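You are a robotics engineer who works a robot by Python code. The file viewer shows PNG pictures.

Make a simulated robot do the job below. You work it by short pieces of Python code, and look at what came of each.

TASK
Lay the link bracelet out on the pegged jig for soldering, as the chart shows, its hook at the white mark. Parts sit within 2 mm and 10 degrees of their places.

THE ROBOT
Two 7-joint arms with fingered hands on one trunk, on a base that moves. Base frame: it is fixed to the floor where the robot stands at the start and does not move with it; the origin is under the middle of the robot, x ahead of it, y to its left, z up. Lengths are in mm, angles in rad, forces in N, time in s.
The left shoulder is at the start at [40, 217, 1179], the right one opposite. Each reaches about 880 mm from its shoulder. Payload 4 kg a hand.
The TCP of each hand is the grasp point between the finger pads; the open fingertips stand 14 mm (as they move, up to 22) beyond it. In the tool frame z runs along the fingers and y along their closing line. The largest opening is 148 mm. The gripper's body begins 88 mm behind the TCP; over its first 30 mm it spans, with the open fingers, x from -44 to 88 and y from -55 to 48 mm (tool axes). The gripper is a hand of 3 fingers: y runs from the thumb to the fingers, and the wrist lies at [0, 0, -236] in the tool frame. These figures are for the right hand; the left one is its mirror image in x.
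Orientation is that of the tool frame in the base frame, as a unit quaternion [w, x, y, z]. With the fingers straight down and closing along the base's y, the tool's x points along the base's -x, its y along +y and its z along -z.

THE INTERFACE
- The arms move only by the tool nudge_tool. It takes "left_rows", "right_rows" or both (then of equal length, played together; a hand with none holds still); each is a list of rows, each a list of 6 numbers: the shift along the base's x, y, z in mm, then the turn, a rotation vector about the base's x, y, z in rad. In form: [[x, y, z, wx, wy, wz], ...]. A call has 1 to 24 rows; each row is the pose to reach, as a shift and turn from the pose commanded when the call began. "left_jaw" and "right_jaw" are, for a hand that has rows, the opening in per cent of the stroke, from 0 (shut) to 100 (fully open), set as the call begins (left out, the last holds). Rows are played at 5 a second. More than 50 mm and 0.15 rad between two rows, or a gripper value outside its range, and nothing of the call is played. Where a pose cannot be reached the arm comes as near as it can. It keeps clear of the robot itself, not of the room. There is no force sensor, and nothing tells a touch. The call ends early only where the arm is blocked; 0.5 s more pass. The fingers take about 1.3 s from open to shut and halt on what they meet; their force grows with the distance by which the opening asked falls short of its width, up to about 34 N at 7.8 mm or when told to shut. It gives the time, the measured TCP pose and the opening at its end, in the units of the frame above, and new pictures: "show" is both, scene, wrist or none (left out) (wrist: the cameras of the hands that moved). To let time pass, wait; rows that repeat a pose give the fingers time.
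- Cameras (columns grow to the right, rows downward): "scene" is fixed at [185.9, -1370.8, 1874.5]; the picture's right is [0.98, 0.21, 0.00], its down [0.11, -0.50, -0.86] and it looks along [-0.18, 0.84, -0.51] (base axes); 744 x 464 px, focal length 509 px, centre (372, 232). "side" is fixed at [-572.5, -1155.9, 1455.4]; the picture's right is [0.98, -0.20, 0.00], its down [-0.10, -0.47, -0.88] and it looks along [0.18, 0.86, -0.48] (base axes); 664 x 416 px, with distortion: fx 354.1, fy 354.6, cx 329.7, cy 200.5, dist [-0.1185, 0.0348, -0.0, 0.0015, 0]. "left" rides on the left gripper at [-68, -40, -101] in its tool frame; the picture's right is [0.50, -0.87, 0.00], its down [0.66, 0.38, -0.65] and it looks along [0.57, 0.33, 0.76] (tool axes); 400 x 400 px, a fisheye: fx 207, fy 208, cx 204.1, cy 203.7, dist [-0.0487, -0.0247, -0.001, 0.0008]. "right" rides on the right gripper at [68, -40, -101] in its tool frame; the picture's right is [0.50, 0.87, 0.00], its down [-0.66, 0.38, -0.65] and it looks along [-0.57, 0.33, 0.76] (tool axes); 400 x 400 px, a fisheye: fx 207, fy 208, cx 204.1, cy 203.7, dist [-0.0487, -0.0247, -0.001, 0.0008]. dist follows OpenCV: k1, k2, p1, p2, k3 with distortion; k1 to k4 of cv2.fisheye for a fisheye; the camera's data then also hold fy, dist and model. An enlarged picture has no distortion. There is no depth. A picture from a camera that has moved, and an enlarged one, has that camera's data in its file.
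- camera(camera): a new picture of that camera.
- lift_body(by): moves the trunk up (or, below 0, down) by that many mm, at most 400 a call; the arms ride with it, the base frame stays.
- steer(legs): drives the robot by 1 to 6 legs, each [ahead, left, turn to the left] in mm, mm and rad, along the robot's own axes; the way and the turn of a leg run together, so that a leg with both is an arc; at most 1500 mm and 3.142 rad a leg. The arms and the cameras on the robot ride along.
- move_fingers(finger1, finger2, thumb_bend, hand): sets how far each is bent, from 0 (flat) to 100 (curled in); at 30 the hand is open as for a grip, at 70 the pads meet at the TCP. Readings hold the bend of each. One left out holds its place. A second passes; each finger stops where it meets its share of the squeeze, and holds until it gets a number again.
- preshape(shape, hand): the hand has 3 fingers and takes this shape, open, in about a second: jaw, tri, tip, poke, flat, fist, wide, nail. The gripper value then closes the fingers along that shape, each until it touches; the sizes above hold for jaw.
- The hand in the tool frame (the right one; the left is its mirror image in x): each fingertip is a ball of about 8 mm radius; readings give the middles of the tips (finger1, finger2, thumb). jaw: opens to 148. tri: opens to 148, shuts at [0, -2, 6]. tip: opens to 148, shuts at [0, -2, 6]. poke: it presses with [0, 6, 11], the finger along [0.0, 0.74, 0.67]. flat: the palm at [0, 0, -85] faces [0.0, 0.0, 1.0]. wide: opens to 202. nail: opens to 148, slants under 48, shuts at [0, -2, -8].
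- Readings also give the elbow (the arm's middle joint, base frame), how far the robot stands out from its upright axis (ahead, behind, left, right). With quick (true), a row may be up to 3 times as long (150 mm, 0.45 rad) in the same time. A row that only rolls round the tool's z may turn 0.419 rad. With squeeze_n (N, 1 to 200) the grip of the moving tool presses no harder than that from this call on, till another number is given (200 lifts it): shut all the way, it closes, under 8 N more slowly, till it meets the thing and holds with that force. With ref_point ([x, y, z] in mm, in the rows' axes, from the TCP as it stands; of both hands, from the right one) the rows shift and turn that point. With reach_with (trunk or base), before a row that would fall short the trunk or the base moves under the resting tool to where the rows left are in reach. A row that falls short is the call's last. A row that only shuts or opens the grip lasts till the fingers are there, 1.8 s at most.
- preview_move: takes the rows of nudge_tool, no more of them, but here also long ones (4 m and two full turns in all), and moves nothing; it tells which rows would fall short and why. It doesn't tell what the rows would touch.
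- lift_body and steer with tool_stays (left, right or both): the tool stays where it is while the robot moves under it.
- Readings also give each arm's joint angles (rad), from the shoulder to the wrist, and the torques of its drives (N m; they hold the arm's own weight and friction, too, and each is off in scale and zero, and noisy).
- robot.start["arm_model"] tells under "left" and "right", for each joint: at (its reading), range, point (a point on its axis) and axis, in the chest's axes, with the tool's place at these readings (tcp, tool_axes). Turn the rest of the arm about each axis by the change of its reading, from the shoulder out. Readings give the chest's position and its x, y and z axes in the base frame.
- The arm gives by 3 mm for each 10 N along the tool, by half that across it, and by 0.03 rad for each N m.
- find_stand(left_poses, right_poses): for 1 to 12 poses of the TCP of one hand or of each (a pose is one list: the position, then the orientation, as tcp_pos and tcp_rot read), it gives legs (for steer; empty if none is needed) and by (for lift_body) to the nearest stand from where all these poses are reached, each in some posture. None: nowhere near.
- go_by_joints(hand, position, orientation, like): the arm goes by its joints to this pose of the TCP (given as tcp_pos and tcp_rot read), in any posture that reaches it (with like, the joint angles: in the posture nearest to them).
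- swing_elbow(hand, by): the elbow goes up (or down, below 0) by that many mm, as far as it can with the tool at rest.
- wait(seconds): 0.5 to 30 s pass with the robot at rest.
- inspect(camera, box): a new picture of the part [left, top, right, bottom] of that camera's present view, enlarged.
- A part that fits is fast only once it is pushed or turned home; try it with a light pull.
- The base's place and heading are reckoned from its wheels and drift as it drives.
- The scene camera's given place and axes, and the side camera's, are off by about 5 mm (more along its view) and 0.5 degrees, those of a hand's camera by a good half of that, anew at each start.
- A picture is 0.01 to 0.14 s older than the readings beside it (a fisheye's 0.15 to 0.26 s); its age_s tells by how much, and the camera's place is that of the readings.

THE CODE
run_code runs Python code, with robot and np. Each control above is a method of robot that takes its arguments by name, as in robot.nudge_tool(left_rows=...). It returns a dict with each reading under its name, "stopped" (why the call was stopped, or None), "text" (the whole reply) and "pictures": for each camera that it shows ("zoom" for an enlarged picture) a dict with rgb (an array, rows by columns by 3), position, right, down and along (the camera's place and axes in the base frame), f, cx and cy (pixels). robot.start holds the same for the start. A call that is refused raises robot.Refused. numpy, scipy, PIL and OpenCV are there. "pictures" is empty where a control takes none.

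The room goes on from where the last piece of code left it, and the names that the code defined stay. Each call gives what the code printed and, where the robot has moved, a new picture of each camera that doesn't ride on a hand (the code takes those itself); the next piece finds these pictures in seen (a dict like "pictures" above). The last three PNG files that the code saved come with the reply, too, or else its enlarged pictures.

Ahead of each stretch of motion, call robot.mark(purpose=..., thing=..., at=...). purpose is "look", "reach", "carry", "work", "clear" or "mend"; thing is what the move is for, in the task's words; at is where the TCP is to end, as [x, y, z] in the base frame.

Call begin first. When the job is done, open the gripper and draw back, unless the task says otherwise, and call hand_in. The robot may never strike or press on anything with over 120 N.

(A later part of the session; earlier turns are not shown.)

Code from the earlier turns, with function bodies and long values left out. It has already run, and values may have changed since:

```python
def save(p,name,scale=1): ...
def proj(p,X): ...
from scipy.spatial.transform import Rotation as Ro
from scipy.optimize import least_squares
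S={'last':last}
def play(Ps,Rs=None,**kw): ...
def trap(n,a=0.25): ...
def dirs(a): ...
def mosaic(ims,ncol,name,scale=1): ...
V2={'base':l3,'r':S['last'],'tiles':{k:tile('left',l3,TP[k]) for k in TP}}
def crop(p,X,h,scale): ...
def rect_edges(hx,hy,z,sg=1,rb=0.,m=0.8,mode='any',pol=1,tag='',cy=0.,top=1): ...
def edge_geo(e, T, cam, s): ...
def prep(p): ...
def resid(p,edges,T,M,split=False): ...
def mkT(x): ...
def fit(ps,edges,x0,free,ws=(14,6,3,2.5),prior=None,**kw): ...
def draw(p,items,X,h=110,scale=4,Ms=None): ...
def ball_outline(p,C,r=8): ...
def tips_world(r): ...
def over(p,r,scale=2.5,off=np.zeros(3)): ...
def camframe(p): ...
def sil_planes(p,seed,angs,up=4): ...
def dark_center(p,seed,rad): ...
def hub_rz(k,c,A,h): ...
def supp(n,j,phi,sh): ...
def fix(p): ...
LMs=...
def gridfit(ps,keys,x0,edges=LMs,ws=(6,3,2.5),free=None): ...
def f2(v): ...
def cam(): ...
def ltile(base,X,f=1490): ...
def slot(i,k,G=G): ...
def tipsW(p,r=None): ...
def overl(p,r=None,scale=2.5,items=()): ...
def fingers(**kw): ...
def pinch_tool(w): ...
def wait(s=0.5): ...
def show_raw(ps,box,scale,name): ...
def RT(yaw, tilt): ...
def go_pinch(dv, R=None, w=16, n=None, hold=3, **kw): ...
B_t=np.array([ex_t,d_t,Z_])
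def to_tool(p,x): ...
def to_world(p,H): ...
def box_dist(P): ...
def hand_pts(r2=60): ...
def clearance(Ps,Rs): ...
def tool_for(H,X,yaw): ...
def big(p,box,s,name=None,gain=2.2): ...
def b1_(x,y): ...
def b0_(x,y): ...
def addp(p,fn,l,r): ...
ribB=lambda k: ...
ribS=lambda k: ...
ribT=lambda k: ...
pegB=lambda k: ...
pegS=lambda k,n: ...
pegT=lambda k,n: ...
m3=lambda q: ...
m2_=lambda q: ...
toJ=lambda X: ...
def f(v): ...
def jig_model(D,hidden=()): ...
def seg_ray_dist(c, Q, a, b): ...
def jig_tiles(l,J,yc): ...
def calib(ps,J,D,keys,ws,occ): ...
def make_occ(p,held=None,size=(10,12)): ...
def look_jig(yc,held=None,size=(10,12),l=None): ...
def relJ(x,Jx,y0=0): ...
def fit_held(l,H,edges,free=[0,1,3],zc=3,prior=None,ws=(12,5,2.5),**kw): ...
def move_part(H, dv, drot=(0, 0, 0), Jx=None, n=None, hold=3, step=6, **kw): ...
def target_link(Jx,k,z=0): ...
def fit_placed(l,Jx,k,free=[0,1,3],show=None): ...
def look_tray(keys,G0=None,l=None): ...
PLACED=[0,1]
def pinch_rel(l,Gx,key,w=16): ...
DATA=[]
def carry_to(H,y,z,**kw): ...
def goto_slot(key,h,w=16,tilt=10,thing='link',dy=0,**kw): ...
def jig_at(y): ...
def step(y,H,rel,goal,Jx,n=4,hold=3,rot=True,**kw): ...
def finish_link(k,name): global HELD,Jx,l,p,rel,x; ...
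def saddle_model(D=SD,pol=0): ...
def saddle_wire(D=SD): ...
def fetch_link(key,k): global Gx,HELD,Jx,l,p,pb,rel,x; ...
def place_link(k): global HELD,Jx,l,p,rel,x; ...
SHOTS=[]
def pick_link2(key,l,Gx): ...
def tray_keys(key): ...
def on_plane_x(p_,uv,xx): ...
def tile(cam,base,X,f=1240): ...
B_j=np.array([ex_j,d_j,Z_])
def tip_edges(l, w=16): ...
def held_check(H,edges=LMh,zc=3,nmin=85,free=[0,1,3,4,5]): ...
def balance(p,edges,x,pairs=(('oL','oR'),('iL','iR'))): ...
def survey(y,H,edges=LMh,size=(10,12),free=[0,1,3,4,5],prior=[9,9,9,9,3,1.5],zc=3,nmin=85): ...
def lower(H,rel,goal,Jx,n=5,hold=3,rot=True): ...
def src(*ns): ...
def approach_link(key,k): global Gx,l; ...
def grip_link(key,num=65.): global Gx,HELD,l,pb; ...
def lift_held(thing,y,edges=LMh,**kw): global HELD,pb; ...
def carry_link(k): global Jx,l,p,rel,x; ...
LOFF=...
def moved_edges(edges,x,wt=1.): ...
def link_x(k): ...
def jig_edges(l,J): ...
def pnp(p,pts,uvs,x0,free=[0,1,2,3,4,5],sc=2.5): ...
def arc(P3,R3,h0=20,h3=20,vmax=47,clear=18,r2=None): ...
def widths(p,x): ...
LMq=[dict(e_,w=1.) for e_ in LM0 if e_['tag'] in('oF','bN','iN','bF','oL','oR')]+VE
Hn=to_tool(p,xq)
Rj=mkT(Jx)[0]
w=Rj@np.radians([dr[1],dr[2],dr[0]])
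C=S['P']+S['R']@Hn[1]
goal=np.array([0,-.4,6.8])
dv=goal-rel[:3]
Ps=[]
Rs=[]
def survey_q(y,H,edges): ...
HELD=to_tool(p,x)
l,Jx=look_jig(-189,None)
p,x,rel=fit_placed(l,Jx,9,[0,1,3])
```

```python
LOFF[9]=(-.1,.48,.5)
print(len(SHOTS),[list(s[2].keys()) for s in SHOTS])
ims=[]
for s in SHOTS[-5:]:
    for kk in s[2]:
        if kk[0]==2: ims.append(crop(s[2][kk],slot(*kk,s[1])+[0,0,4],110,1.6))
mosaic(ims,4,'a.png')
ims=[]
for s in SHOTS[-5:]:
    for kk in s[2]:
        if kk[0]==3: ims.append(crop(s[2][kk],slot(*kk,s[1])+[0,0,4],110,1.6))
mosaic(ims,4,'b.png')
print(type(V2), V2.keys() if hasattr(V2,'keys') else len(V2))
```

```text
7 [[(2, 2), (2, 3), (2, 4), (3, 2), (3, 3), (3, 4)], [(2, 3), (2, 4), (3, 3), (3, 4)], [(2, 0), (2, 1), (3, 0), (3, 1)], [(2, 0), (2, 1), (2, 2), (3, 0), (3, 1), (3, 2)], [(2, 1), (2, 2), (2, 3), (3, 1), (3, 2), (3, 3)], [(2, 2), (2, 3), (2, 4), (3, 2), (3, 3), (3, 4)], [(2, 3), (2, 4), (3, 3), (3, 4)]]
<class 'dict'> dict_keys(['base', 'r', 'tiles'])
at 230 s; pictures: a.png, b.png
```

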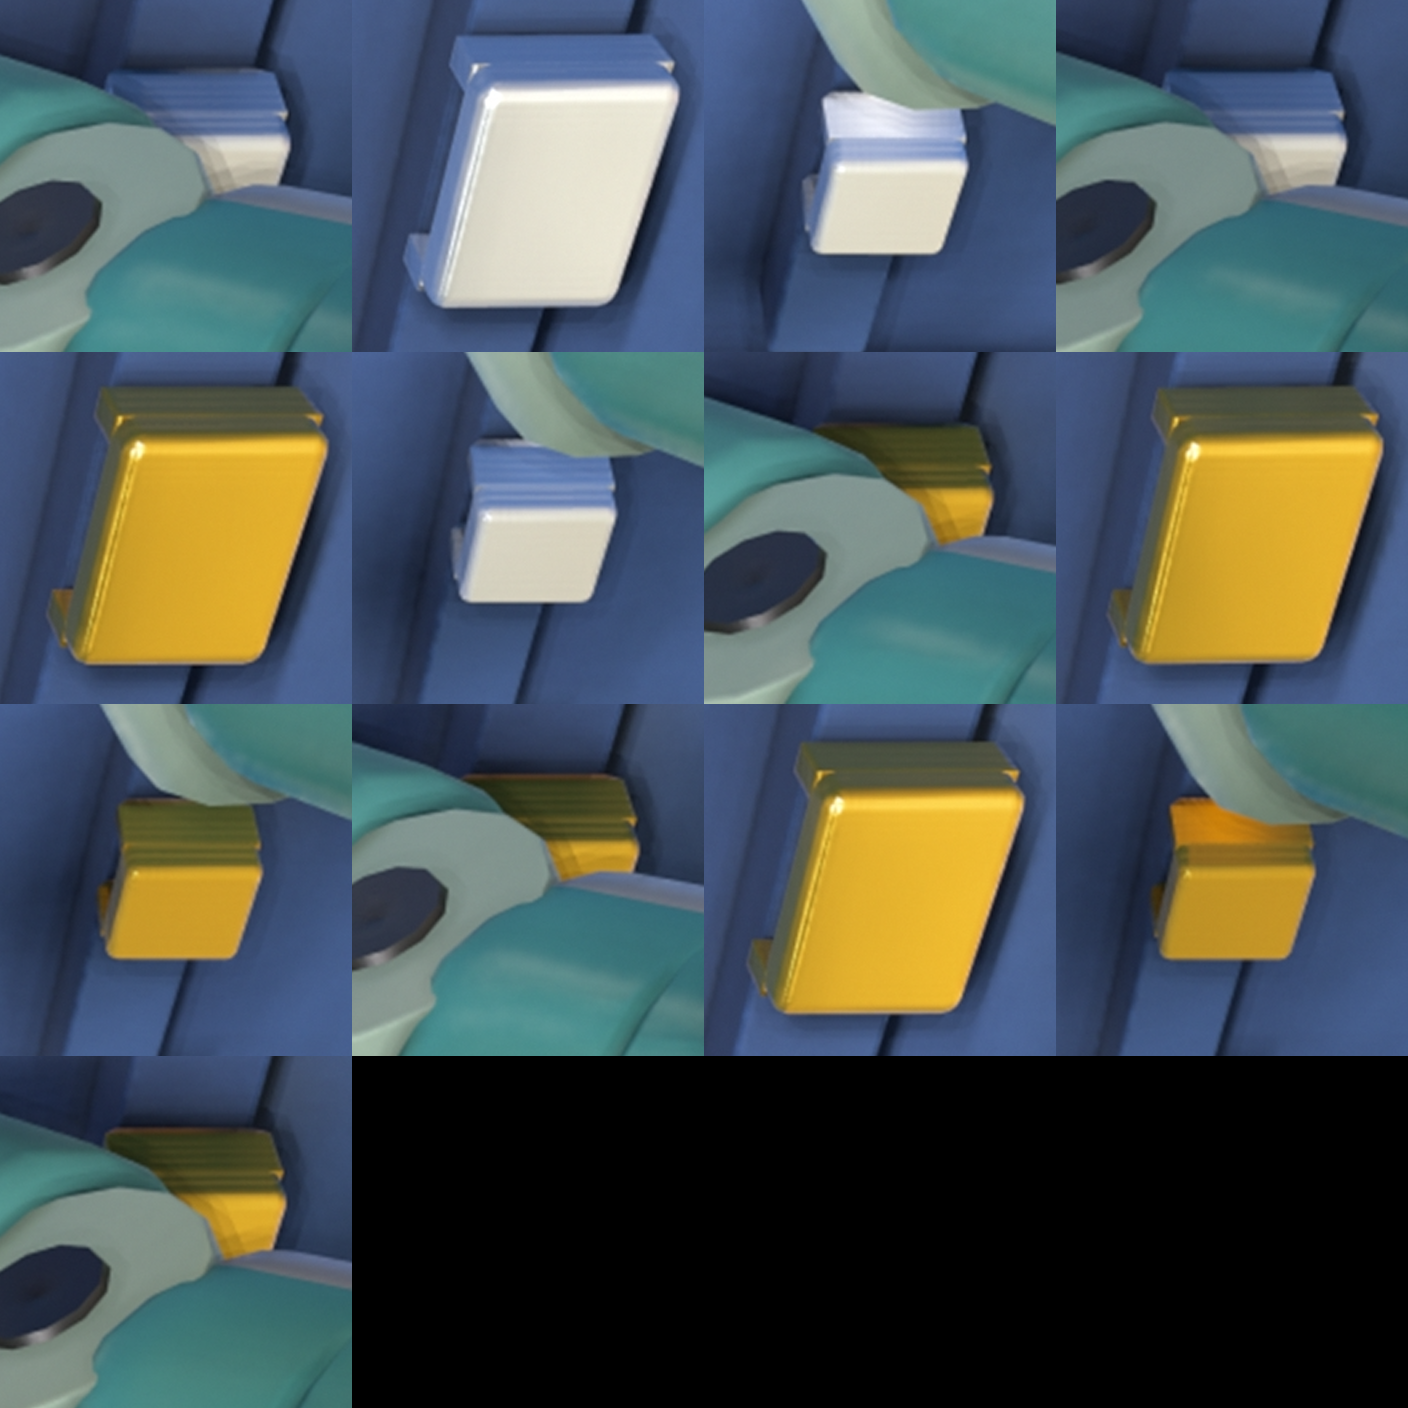

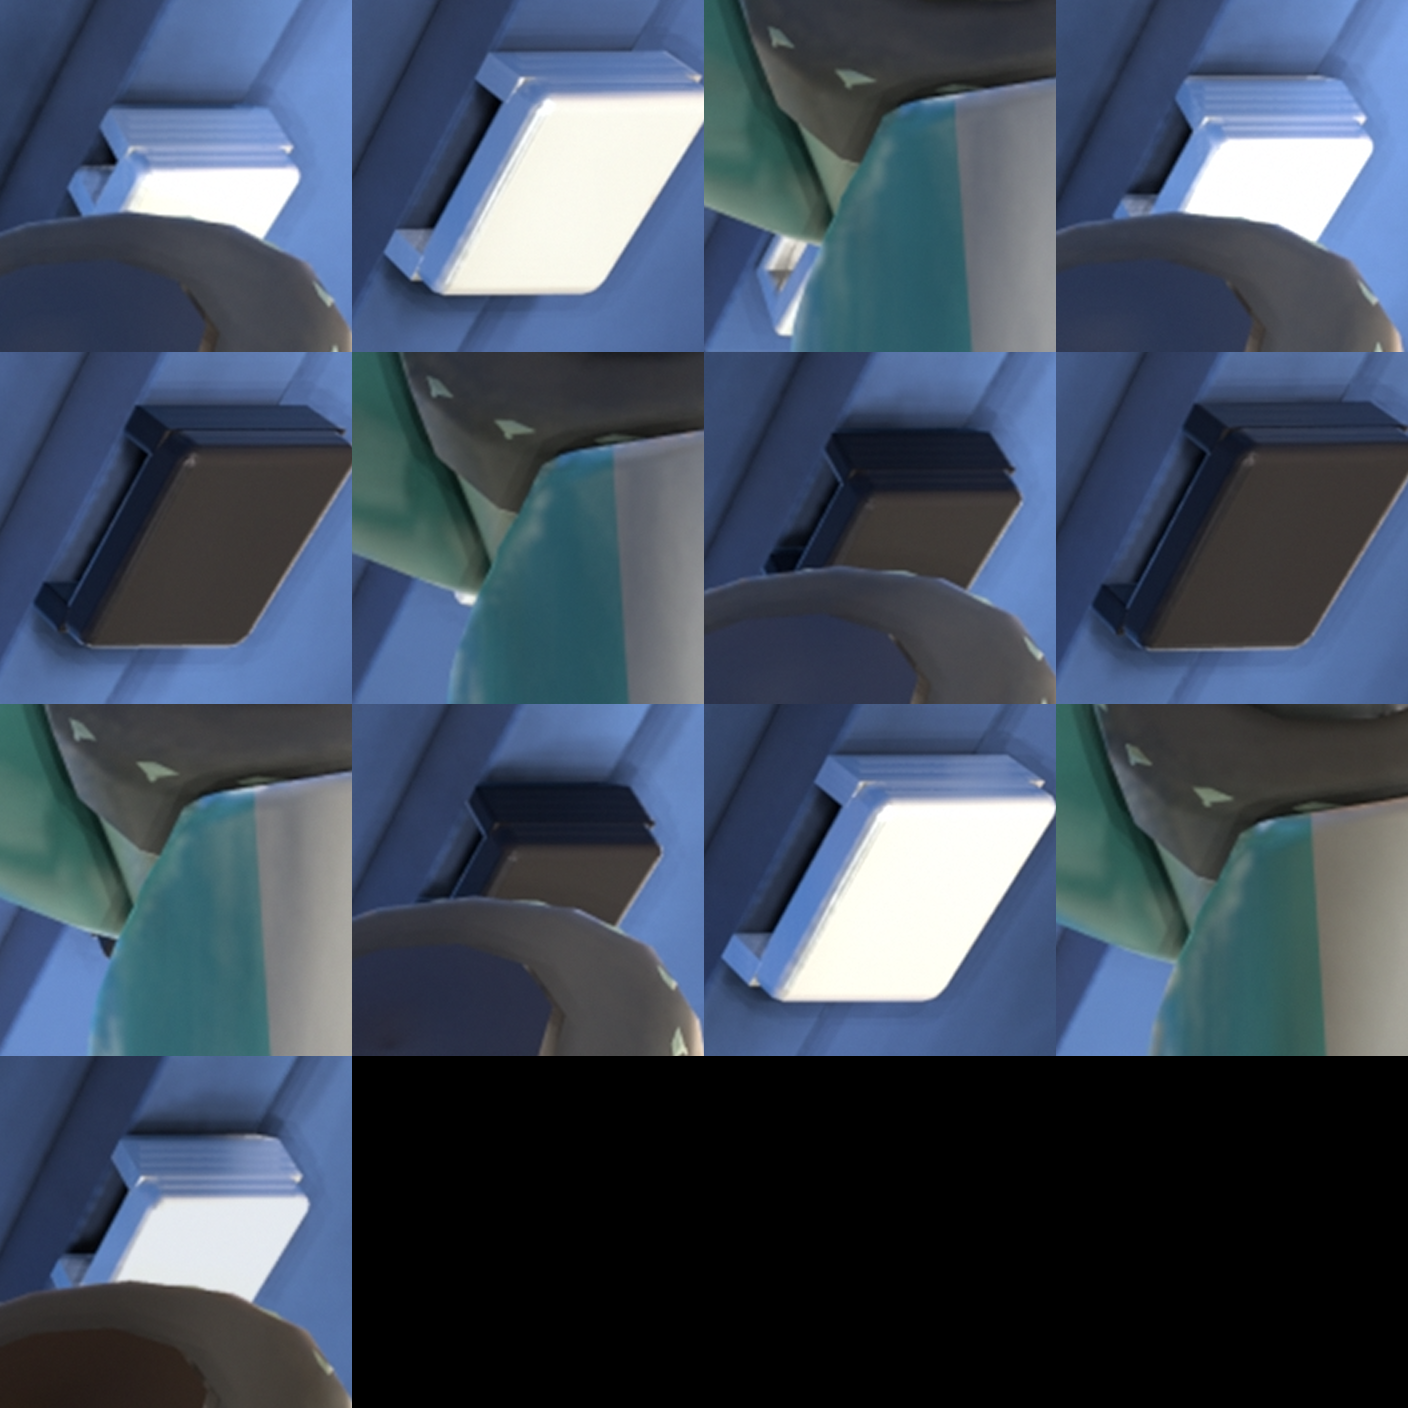

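```python
views=[(SHOTS[3],(3,2)),(SHOTS[4],(3,3)),(SHOTS[3],(2,2)),(SHOTS[5],(2,2))]
ims=[]
for s,kk in views:
    q=s[2][kk];X=slot(*kk,s[1])
    ims.append(crop(q,X+[0,0,4],120,2.9))
mosaic(ims,2,'a.png')
ims=[]
for s,kk in views:
    q=s[2][kk];X=slot(*kk,s[1]);x,inf=fit(q,saddle_model(),np.r_[X,s[1][3:6]],[0,1,3],ws=(12,6,3));print((x[:3]-X)@B_t.T,x[3:],inf['n'],inf['med'],(q['position']-X)@B_t.T)
    ims.append(draw(q,[(saddle_wire(),mkT(x),(255,0,0))],X+[0,0,4],120,2.9))
mosaic(ims,2,'b.png')
```

```text
[0.48 0.   0.  ] [10.36 -0.32 -0.  ] 36 0.19615055446648205 [-78.97  41.93 111.86]
[ 0.73 -0.03  0.  ] [10.18 -0.72  0.  ] 36 0.25272957731749834 [-77.08  42.12 110.78]
[ 0.2  -0.14  0.  ] [10.03 -0.32 -0.  ] 36 0.09632315818950152 [-38.97  42.03 111.86]
[-0.03 -0.21  0.  ] [10.2   0.16  0.  ] 27 0.056214694319314126 [-40.11 132.66 110.69]
at 230 s; pictures: a.png, b.png
```

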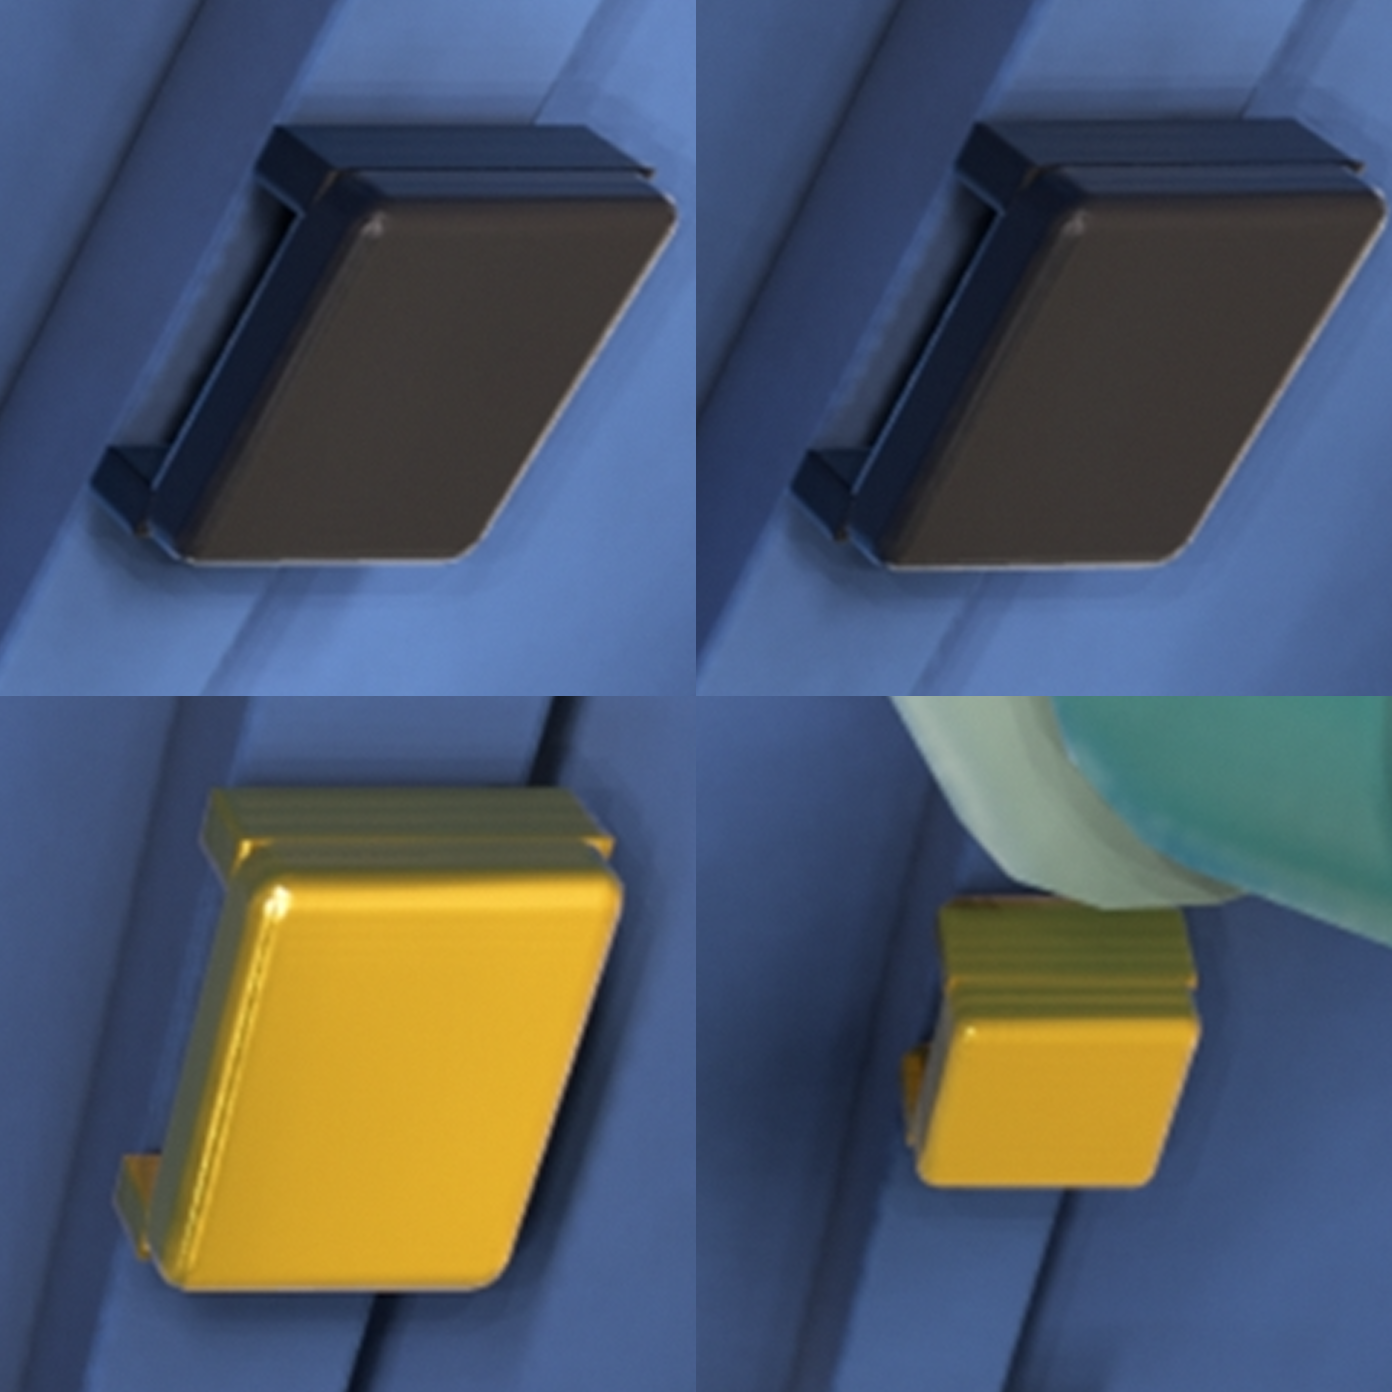

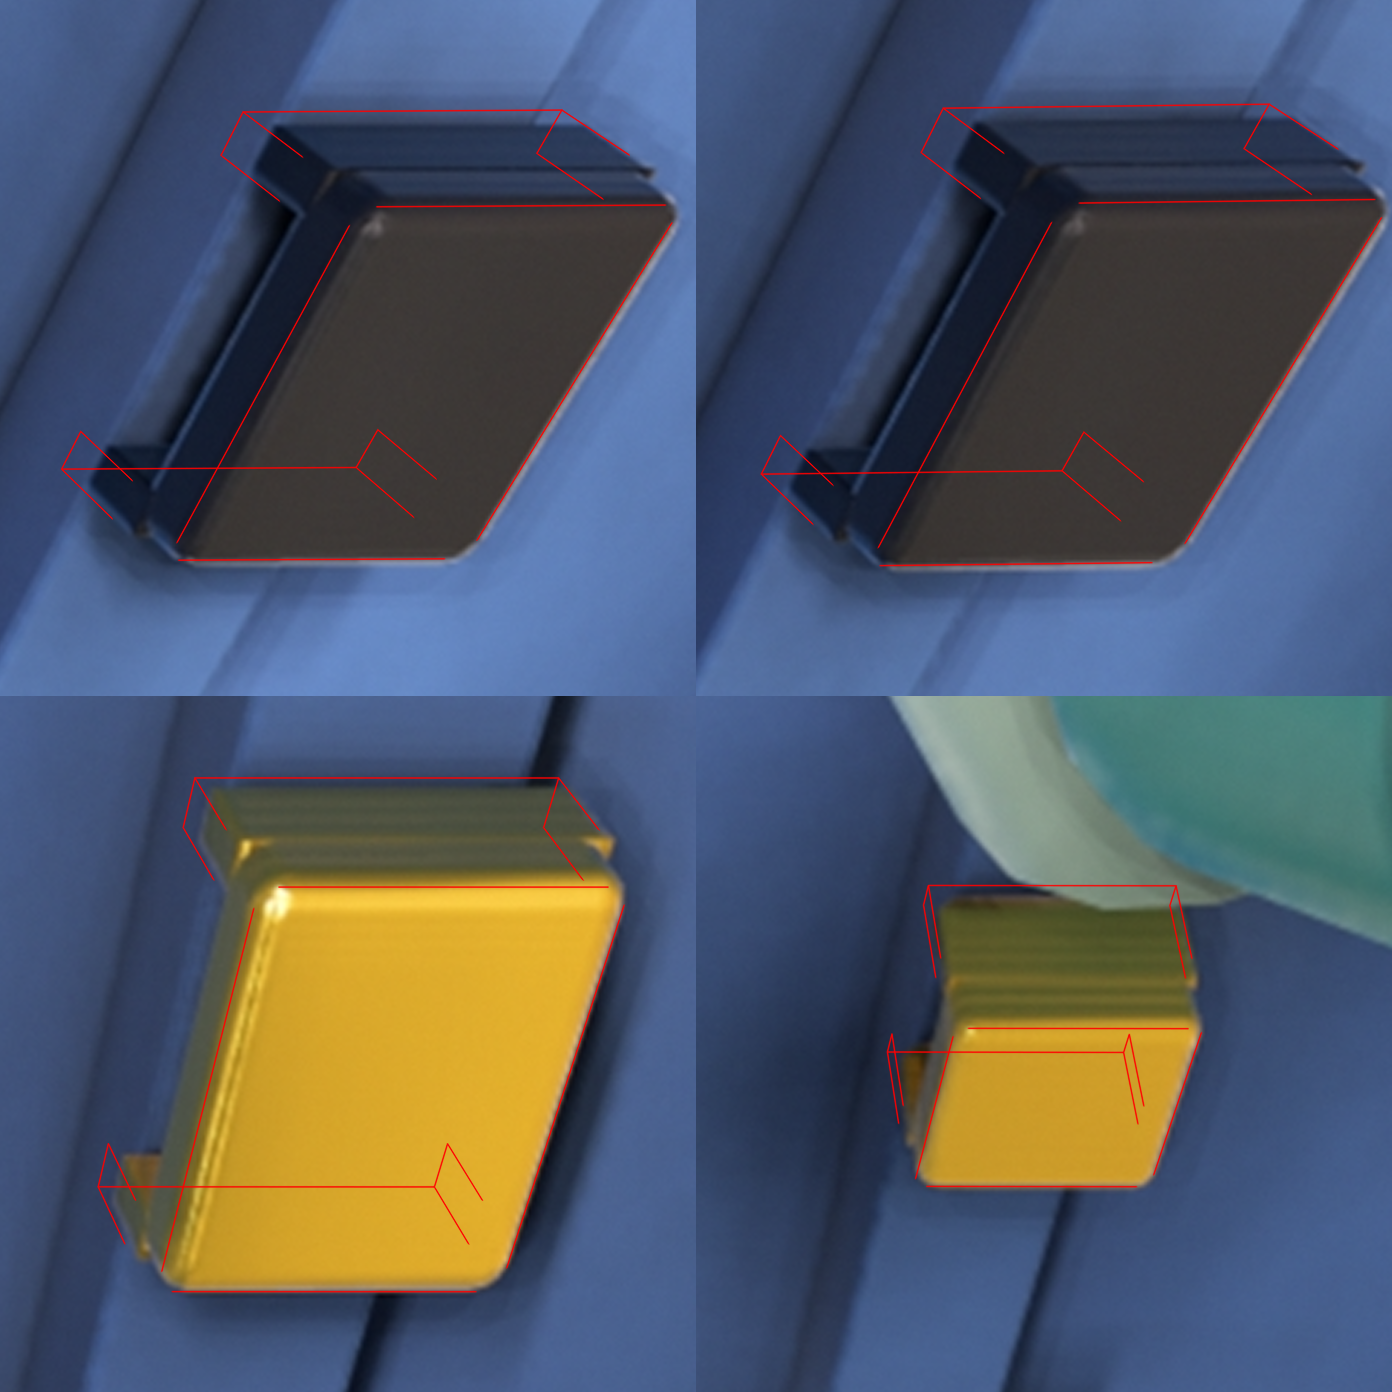

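```python
for d in DATA: print(d.get('y'),np.round(d['cmd'],2),np.round(d['rot'],1),'err',np.round(d['err'],2),np.round(d['rerr'],2))
def uvq(i,pt):
    s,kk=views[i];q=s[2][kk];c=proj(q,slot(*kk,s[1])+[0,0,4])[0];o=np.array([696*(i%2),696*(i//2)]);return c+(np.array(pt)-o-348)/2.9
# names: (sx, which y, which z)
obs={0:[((-1,'No','b'),(276,126)),((1,'No','b'),(584,125)),((-1,'Ni','b'),(255,170)),((-1,'No','t'),(337,168)),((1,'No','t'),(655,168)),((-1,'Fi','b'),(108,448)),((-1,'Fo','b'),(90,483)),((-1,'Fo','t'),(140,537))],
1:[((-1,'No','b'),(976,122)),((1,'No','b'),(1291,118)),((-1,'Ni','b'),(955,167)),((-1,'No','t'),(1040,165)),((1,'No','t'),(1363,162)),((-1,'Fi','b'),(809,451)),((-1,'Fo','b'),(790,487)),((-1,'Fo','t'),(840,541))],
2:[((-1,'No','b'),(214,789)),((1,'No','b'),(561,787)),((-1,'Ni','b'),(202,836)),((-1,'No','t'),(240,840)),((1,'No','t'),(614,837)),((-1,'Fi','b'),(123,1156)),((-1,'Fo','b'),(114,1196)),((-1,'Fo','t'),(139,1258))],
3:[((-1,'No','b'),(942,911)),((1,'No','b'),(1183,908)),((-1,'No','t'),(948,980)),((1,'No','t'),(1197,977)),((-1,'Fi','b'),(905,1045)),((-1,'Fo','t'),(908,1146))]}
def fs(v):
    lw,L,lt,z1,z2=v[:5];r=[]
    for i,(s,kk) in enumerate(views):
        R,_=mkT(s[1][:6]);t=slot(*kk,s[1])+R@v[5+3*i:8+3*i]
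        for (sx,wy,wz),pt in obs[i]:
            y={'No':L/2,'Ni':L/2-lt,'Fi':-L/2+lt,'Fo':-L/2}[wy];r.append((proj(s[2][kk],t+R@np.array([sx*lw/2,y,z1 if wz=='b' else z2]))[0]-uvq(i,pt))/.5)
        r.append(v[5+3*i:8+3*i]/[.25,.2,.2])
    return np.concatenate(r)
s_=least_squares(fs,[9.9,10.6,1.2,1,4]+[0]*12);print(s_.x,np.abs(s_.fun).max(),np.sqrt(np.diag(np.linalg.inv(s_.jac.T@s_.jac)))[:5])
```

```text
-42 [-2.62  0.19 -8.  ] [-4.4 -0.2 -1.8] err [-1.09 -0.27 -0.8 ] [ 0.11 -0.45 -0.23]
-42 [ 1.12  0.3  -2.4 ] [0. 0. 0.] err [ 0.53 -0.05  0.02] [-0.01  0.04  0.1 ]
-42 [-0.54  0.02 -2.22] [-0.  0.  0.] err [ 0.01  0.37 -0.4 ] [ 0.01  0.02 -0.09]
-63 [ 1.24  0.78 -5.66] [ 1.6  1.6 -0.7] err [ 0.95 -0.18  0.79] [-0.07 -0.1  -0.02]
-63 [-0.71  0.17 -3.99] [ 0.  0. -0.] err [ 0.54  0.07 -0.07] [-0.01  0.01  0.35]
-63 [-0.58 -0.02 -2.08] [ 0.  0. -0.] err [-0.57 -1.   -0.38] [-0.01 -0.03 -0.26]
-84 [-1.44  1.45 -5.17] [ 0.3  2.5 -0.4] err [0.27 0.32 0.73] [ 0.19 -0.08 -0.16]
-84 [-90.11   1.41  -1.69] [0. 0. 0.] err [-4.65  0.38  0.25] [-0.07 -0.06  0.08]
-84 [-0.85  0.4  -6.55] [ 0.8 -0.5 -0.9] err [-0.13 -0.07  0.38] [-0.24  0.09 -0.11]
-84 [ 0.06  0.11 -5.73] [0. 0. 0.] err [0.65 1.   0.11] [ 0.01 -0.01  0.04]
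-105 [ 0.3   0.25 -5.6 ] [-3.9 -0.8 -1.5] err [-0.08 -0.03  1.07] [ 0.23 -0.34 -0.14]
-105 [ 0.06  0.03 -6.42] [-0.  0.  0.] err [-0.41  0.29 -0.22] [ 0.   -0.01 -0.02]
-126 [-1.09  0.32 -6.89] [-1.1 -1.8 -0. ] err [0.04 0.26 0.17] [-0.03 -0.18 -0.  ]
-126 [-0.04 -0.17 -5.52] [0. 0. 0.] err [-0.31 -0.11 -0.06] [ 0.02  0.02 -0.26]
-147 [ 0.82 -0.89 -5.46] [-1.6 -0.  -0.5] err [ 0.6  -0.71  0.54] [0.13 0.01 0.03]
-147 [-0.46  0.55 -3.74] [-0.  0. -0.] err [-0.44  0.77  0.78] [-0.03  0.1   0.07]
-147 [ 0.23 -0.44 -2.93] [ 0. -0. -0.] err [-0.58 -0.88 -0.48] [-0.03  0.02  0.36]
-168 [-0.09  0.64 -5.7 ] [ 0.5 -0.2  0.1] err [0.26 1.36 2.28] [ 0.18 -0.16  0.05]
-168 [-0.29 -1.   -3.28] [-0.  0. -0.] err [ 0.89 -0.07 -0.02] [-0.02  0.07  0.07]
-168 [-0.66 -0.15 -4.33] [-0.  0. -0.] err [-0.21 -0.23 -0.47] [-0.02  0.24 -0.07]
[ 9.43 10.57  1.19  1.63  5.36  0.33  0.2   0.13  0.61  0.17  0.08  0.05  0.19  0.01  0.03  0.19 -0.22] 6.26345901741297 [0.02 0.02 0.02 0.17 0.16]
at 230 s; pictures: none, as the robot has not moved
```

```python
lines={0:[('uL',(302,212)),('uL',(152,495)),('tR',(672,228)),('tR',(485,540)),('tF',(200,563)),('tF',(445,562))],
1:[('uL',(1002,212)),('uL',(852,498)),('tR',(1383,222)),('tR',(1192,545)),('tF',(900,570)),('tF',(1150,566))],
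2:[('uL',(226,895)),('uL',(152,1215)),('tR',(620,915)),('tR',(510,1258)),('tF',(190,1291)),('tF',(470,1291))],
3:[('tR',(1198,1040)),('tR',(1156,1170)),('tF',(935,1187)),('tF',(1135,1187))]}
def body_edges(W,Lb,H,zb,rb):
    d={e['tag']:e for e in rect_edges(W/2,Lb/2,H,1,rb,m=1.2,tag='t')};d.update({e['tag']:e for e in rect_edges(W/2,Lb/2,zb,1,rb,m=1.2,tag='u',top=-1)});return d
def fs(v,split=False):
    lw1,lw2,L,lt,z1,z2,W,H,zb=v[:9];r=[];be=body_edges(W,L,H,zb,.8)
    for i,(s,kk) in enumerate(views):
        o=v[9+4*i:13+4*i];R,_=mkT(s[1][:6]+[0,0,0,o[3],0,0]);t=slot(*kk,s[1])+R@o[:3];q=s[2][kk];ri=[]
        for (sx,wy,wz),pt in obs[i]:
            y={'No':L/2,'Ni':L/2-lt,'Fi':-L/2+lt,'Fo':-L/2}[wy];ri.append((proj(q,t+R@np.array([sx*(lw1 if wz=='b' else lw2)/2,y,z1 if wz=='b' else z2]))[0]-uvq(i,pt)))
        for tg,pt in lines[i]:
            uv=proj(q,edge_geo(be[tg],(R,t),q['position'],[0,1])[0]);d=uv[1]-uv[0];d/=np.linalg.norm(d);e=uvq(i,pt)-uv[0];ri.append([d[0]*e[1]-d[1]*e[0]])
        ri=np.concatenate(ri)
        if split: print(np.round(ri,1))
        r+=[ri/.5,o/[.25,.2,.15,.5]]
    return np.concatenate(r)
s_=least_squares(fs,[9.4,9.9,10.6,1.2,1,4,9.9,7.3,4]+[0]*16,loss='soft_l1');fs(s_.x,True);print(s_.x,np.sqrt(np.diag(np.linalg.inv(s_.jac.T@s_.jac)))[:9])
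```

```text
[ 0.1 -0.2  0.  -0.4 -0.4 -0.4 -1.   1.   0.1  0.5  0.6 -0.3  0.   0.7 -0.3 -0.6 -0.2  0.1 -1.3  0.3 -0.1 -0.1]
[ 0.1 -0.3  0.1 -0.2 -0.4 -0.4 -1.7  0.6  0.3  0.4  0.1  0.1 -0.1  1.  -0.1 -0.2 -0.  -0.3 -0.8  0.5  0.6  0.1]
[-0.  -0.6  1.9 -0.1  0.   0.4  0.9 -0.1 -1.2  0.7  0.9  0.3  0.4  1.5  0.2  0.   0.1  1.7  0.6  0.7  0.2  0.4]
[-0.5 -1.7 -1.4 -0.8  1.  -0.3  0.   0.6 -0.3  3.3  0.4 -0.5 -0.3 -0.  -0.6 -0.5]
[ 9.37  9.54 10.6   1.19  1.52  5.25  9.53  7.88  4.28  0.49  0.11  0.01  0.15  0.72  0.08  0.01 -0.06  0.08  0.17  0.11 -0.    0.05  0.11 -0.17  0.11] [0.04 0.05 0.03 0.02 0.24 0.23 0.08 0.23 0.25]
at 230 s; pictures: none, as the robot has not moved
```

```python
r=goto_slot((2,2),18.5,w=9.5,thing='first saddle (gold)',squeeze_n=3);print(r['left_bend'],r['left_fingertips'])
l=cam();SL=[(2,0),(2,1),(2,2),(2,3),(2,4),(3,1),(3,2),(3,3),(3,4)]
TL={kk:ltile(l,slot(*kk)+[0,0,4],1490) for kk in SL+[(3,0),(1,1),(1,2),(1,3),(1,4)]}
H1=(l,TL)
save({'rgb':overl(l)},'a.png')
mosaic([crop(TL[kk],slot(*kk)+[0,0,4],120,1.6) for kk in SL+[(3,0),(1,2),(1,3)]],4,'b.png')
```

```text
arc len 452 rows 14 step 44 up 160 70 part clear 25 top 927
t 234.0 stopped None tcp [635.  109.9 836.9] err [-1.25 -2.81  1.84] rot err deg [ 0.05 -0.03 -0.14]
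[62.0, 42.0, 63.0] [[-19.0, 12.1, 6.3], [51.9, 29.8, 5.9], [0.3, -22.2, 6.4]]
at 234 s; pictures: scene, side, a.png, b.png
```

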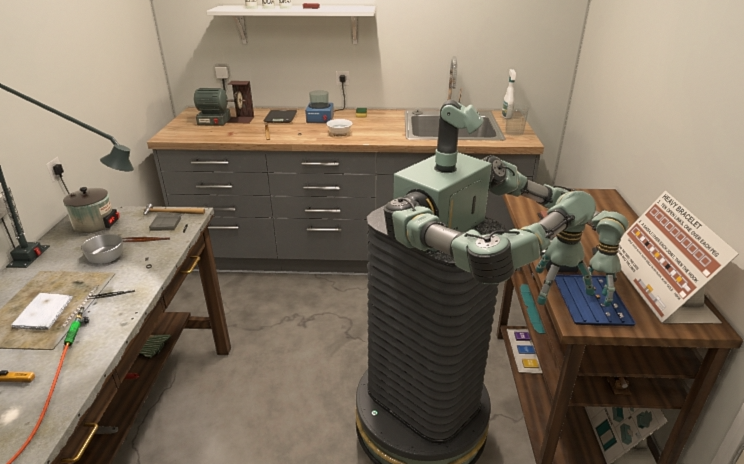

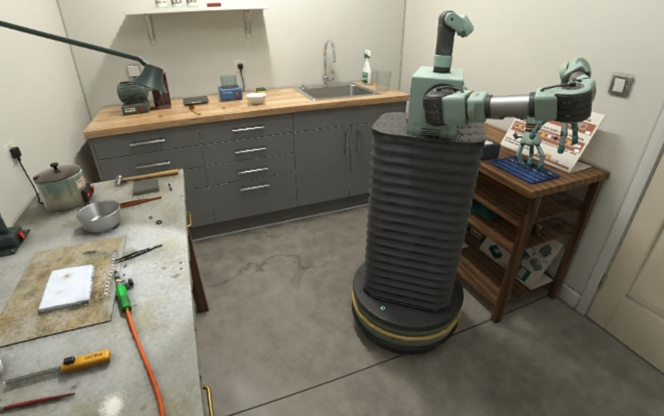

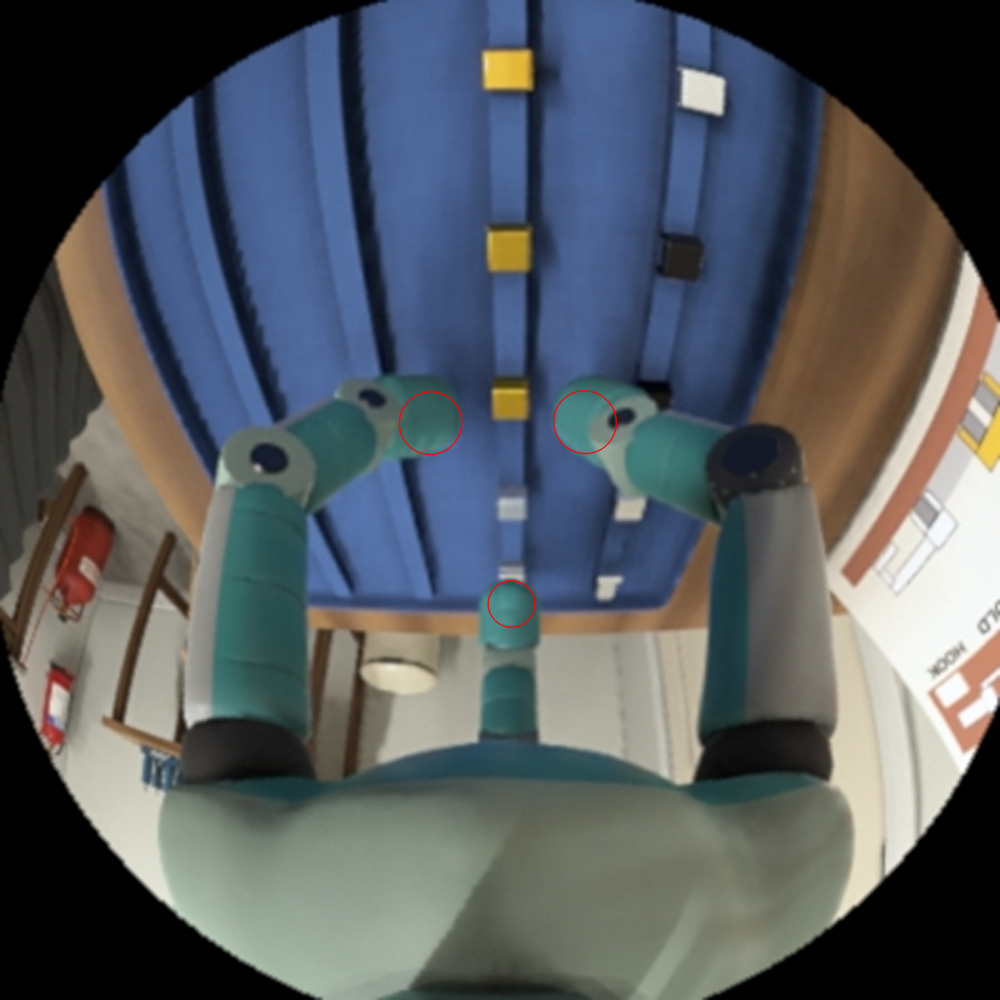

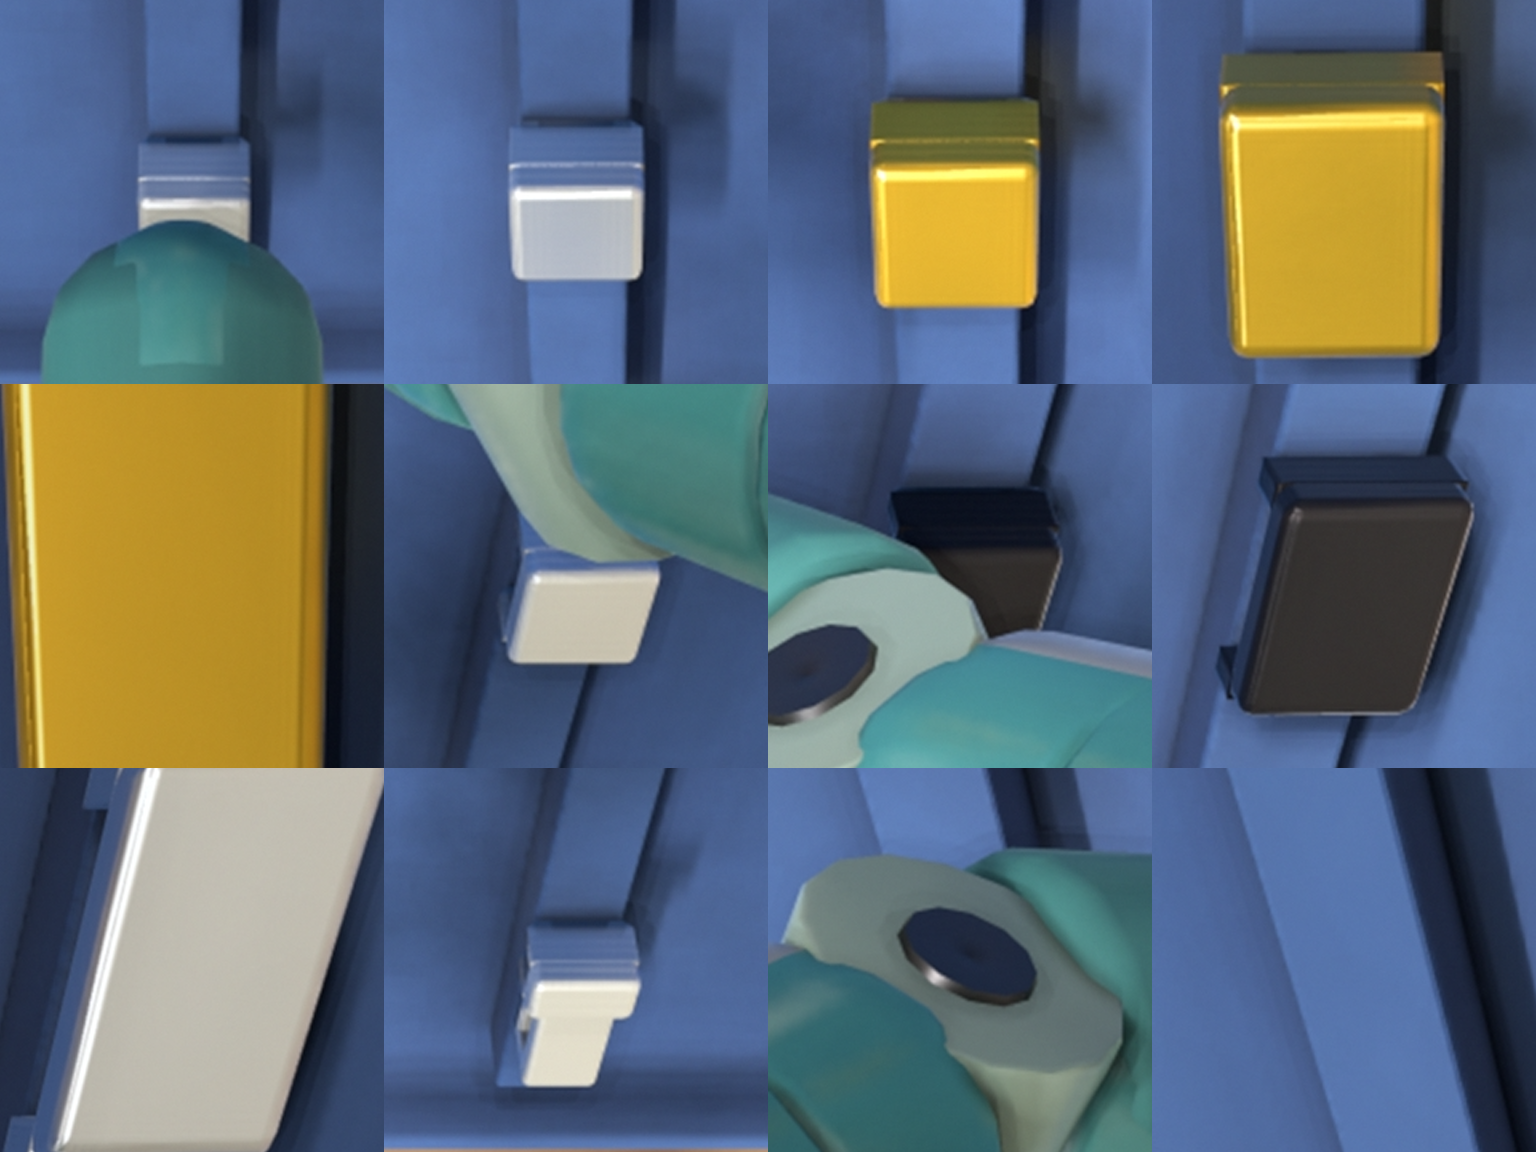

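```python
def stile(l,X,ppm=11.):
    d=np.asarray(X,float)-l['position'];z=d@l['along'];c=z/np.linalg.norm(d)
    return ltile(l,X,min(1490,ppm*z*c*1.25))
TL={kk:stile(l,slot(*kk)+[0,0,4]) for kk in SL+[(3,0)]};H1=(l,TL)
print({kk:round(TL[kk]['f']) for kk in TL})
mosaic([crop(TL[kk],slot(*kk)+[0,0,4],h,350/h) for kk,h in[((2,1),60),((2,2),75),((2,3),105),((2,4),150)]],2,'a.png')
mosaic([crop(TL[kk],slot(*kk)+[0,0,4],h,350/h) for kk,h in[((3,0),70),((3,1),60),((3,3),105),((3,4),150)]],2,'b.png')
```

```text
{(2, 0): 1485, (2, 1): 1485, (2, 2): 1488, (2, 3): 1213, (2, 4): 532, (3, 1): 1470, (3, 2): 1395, (3, 3): 970, (3, 4): 219, (3, 0): 1442}
at 234 s; pictures: a.png, b.png
```

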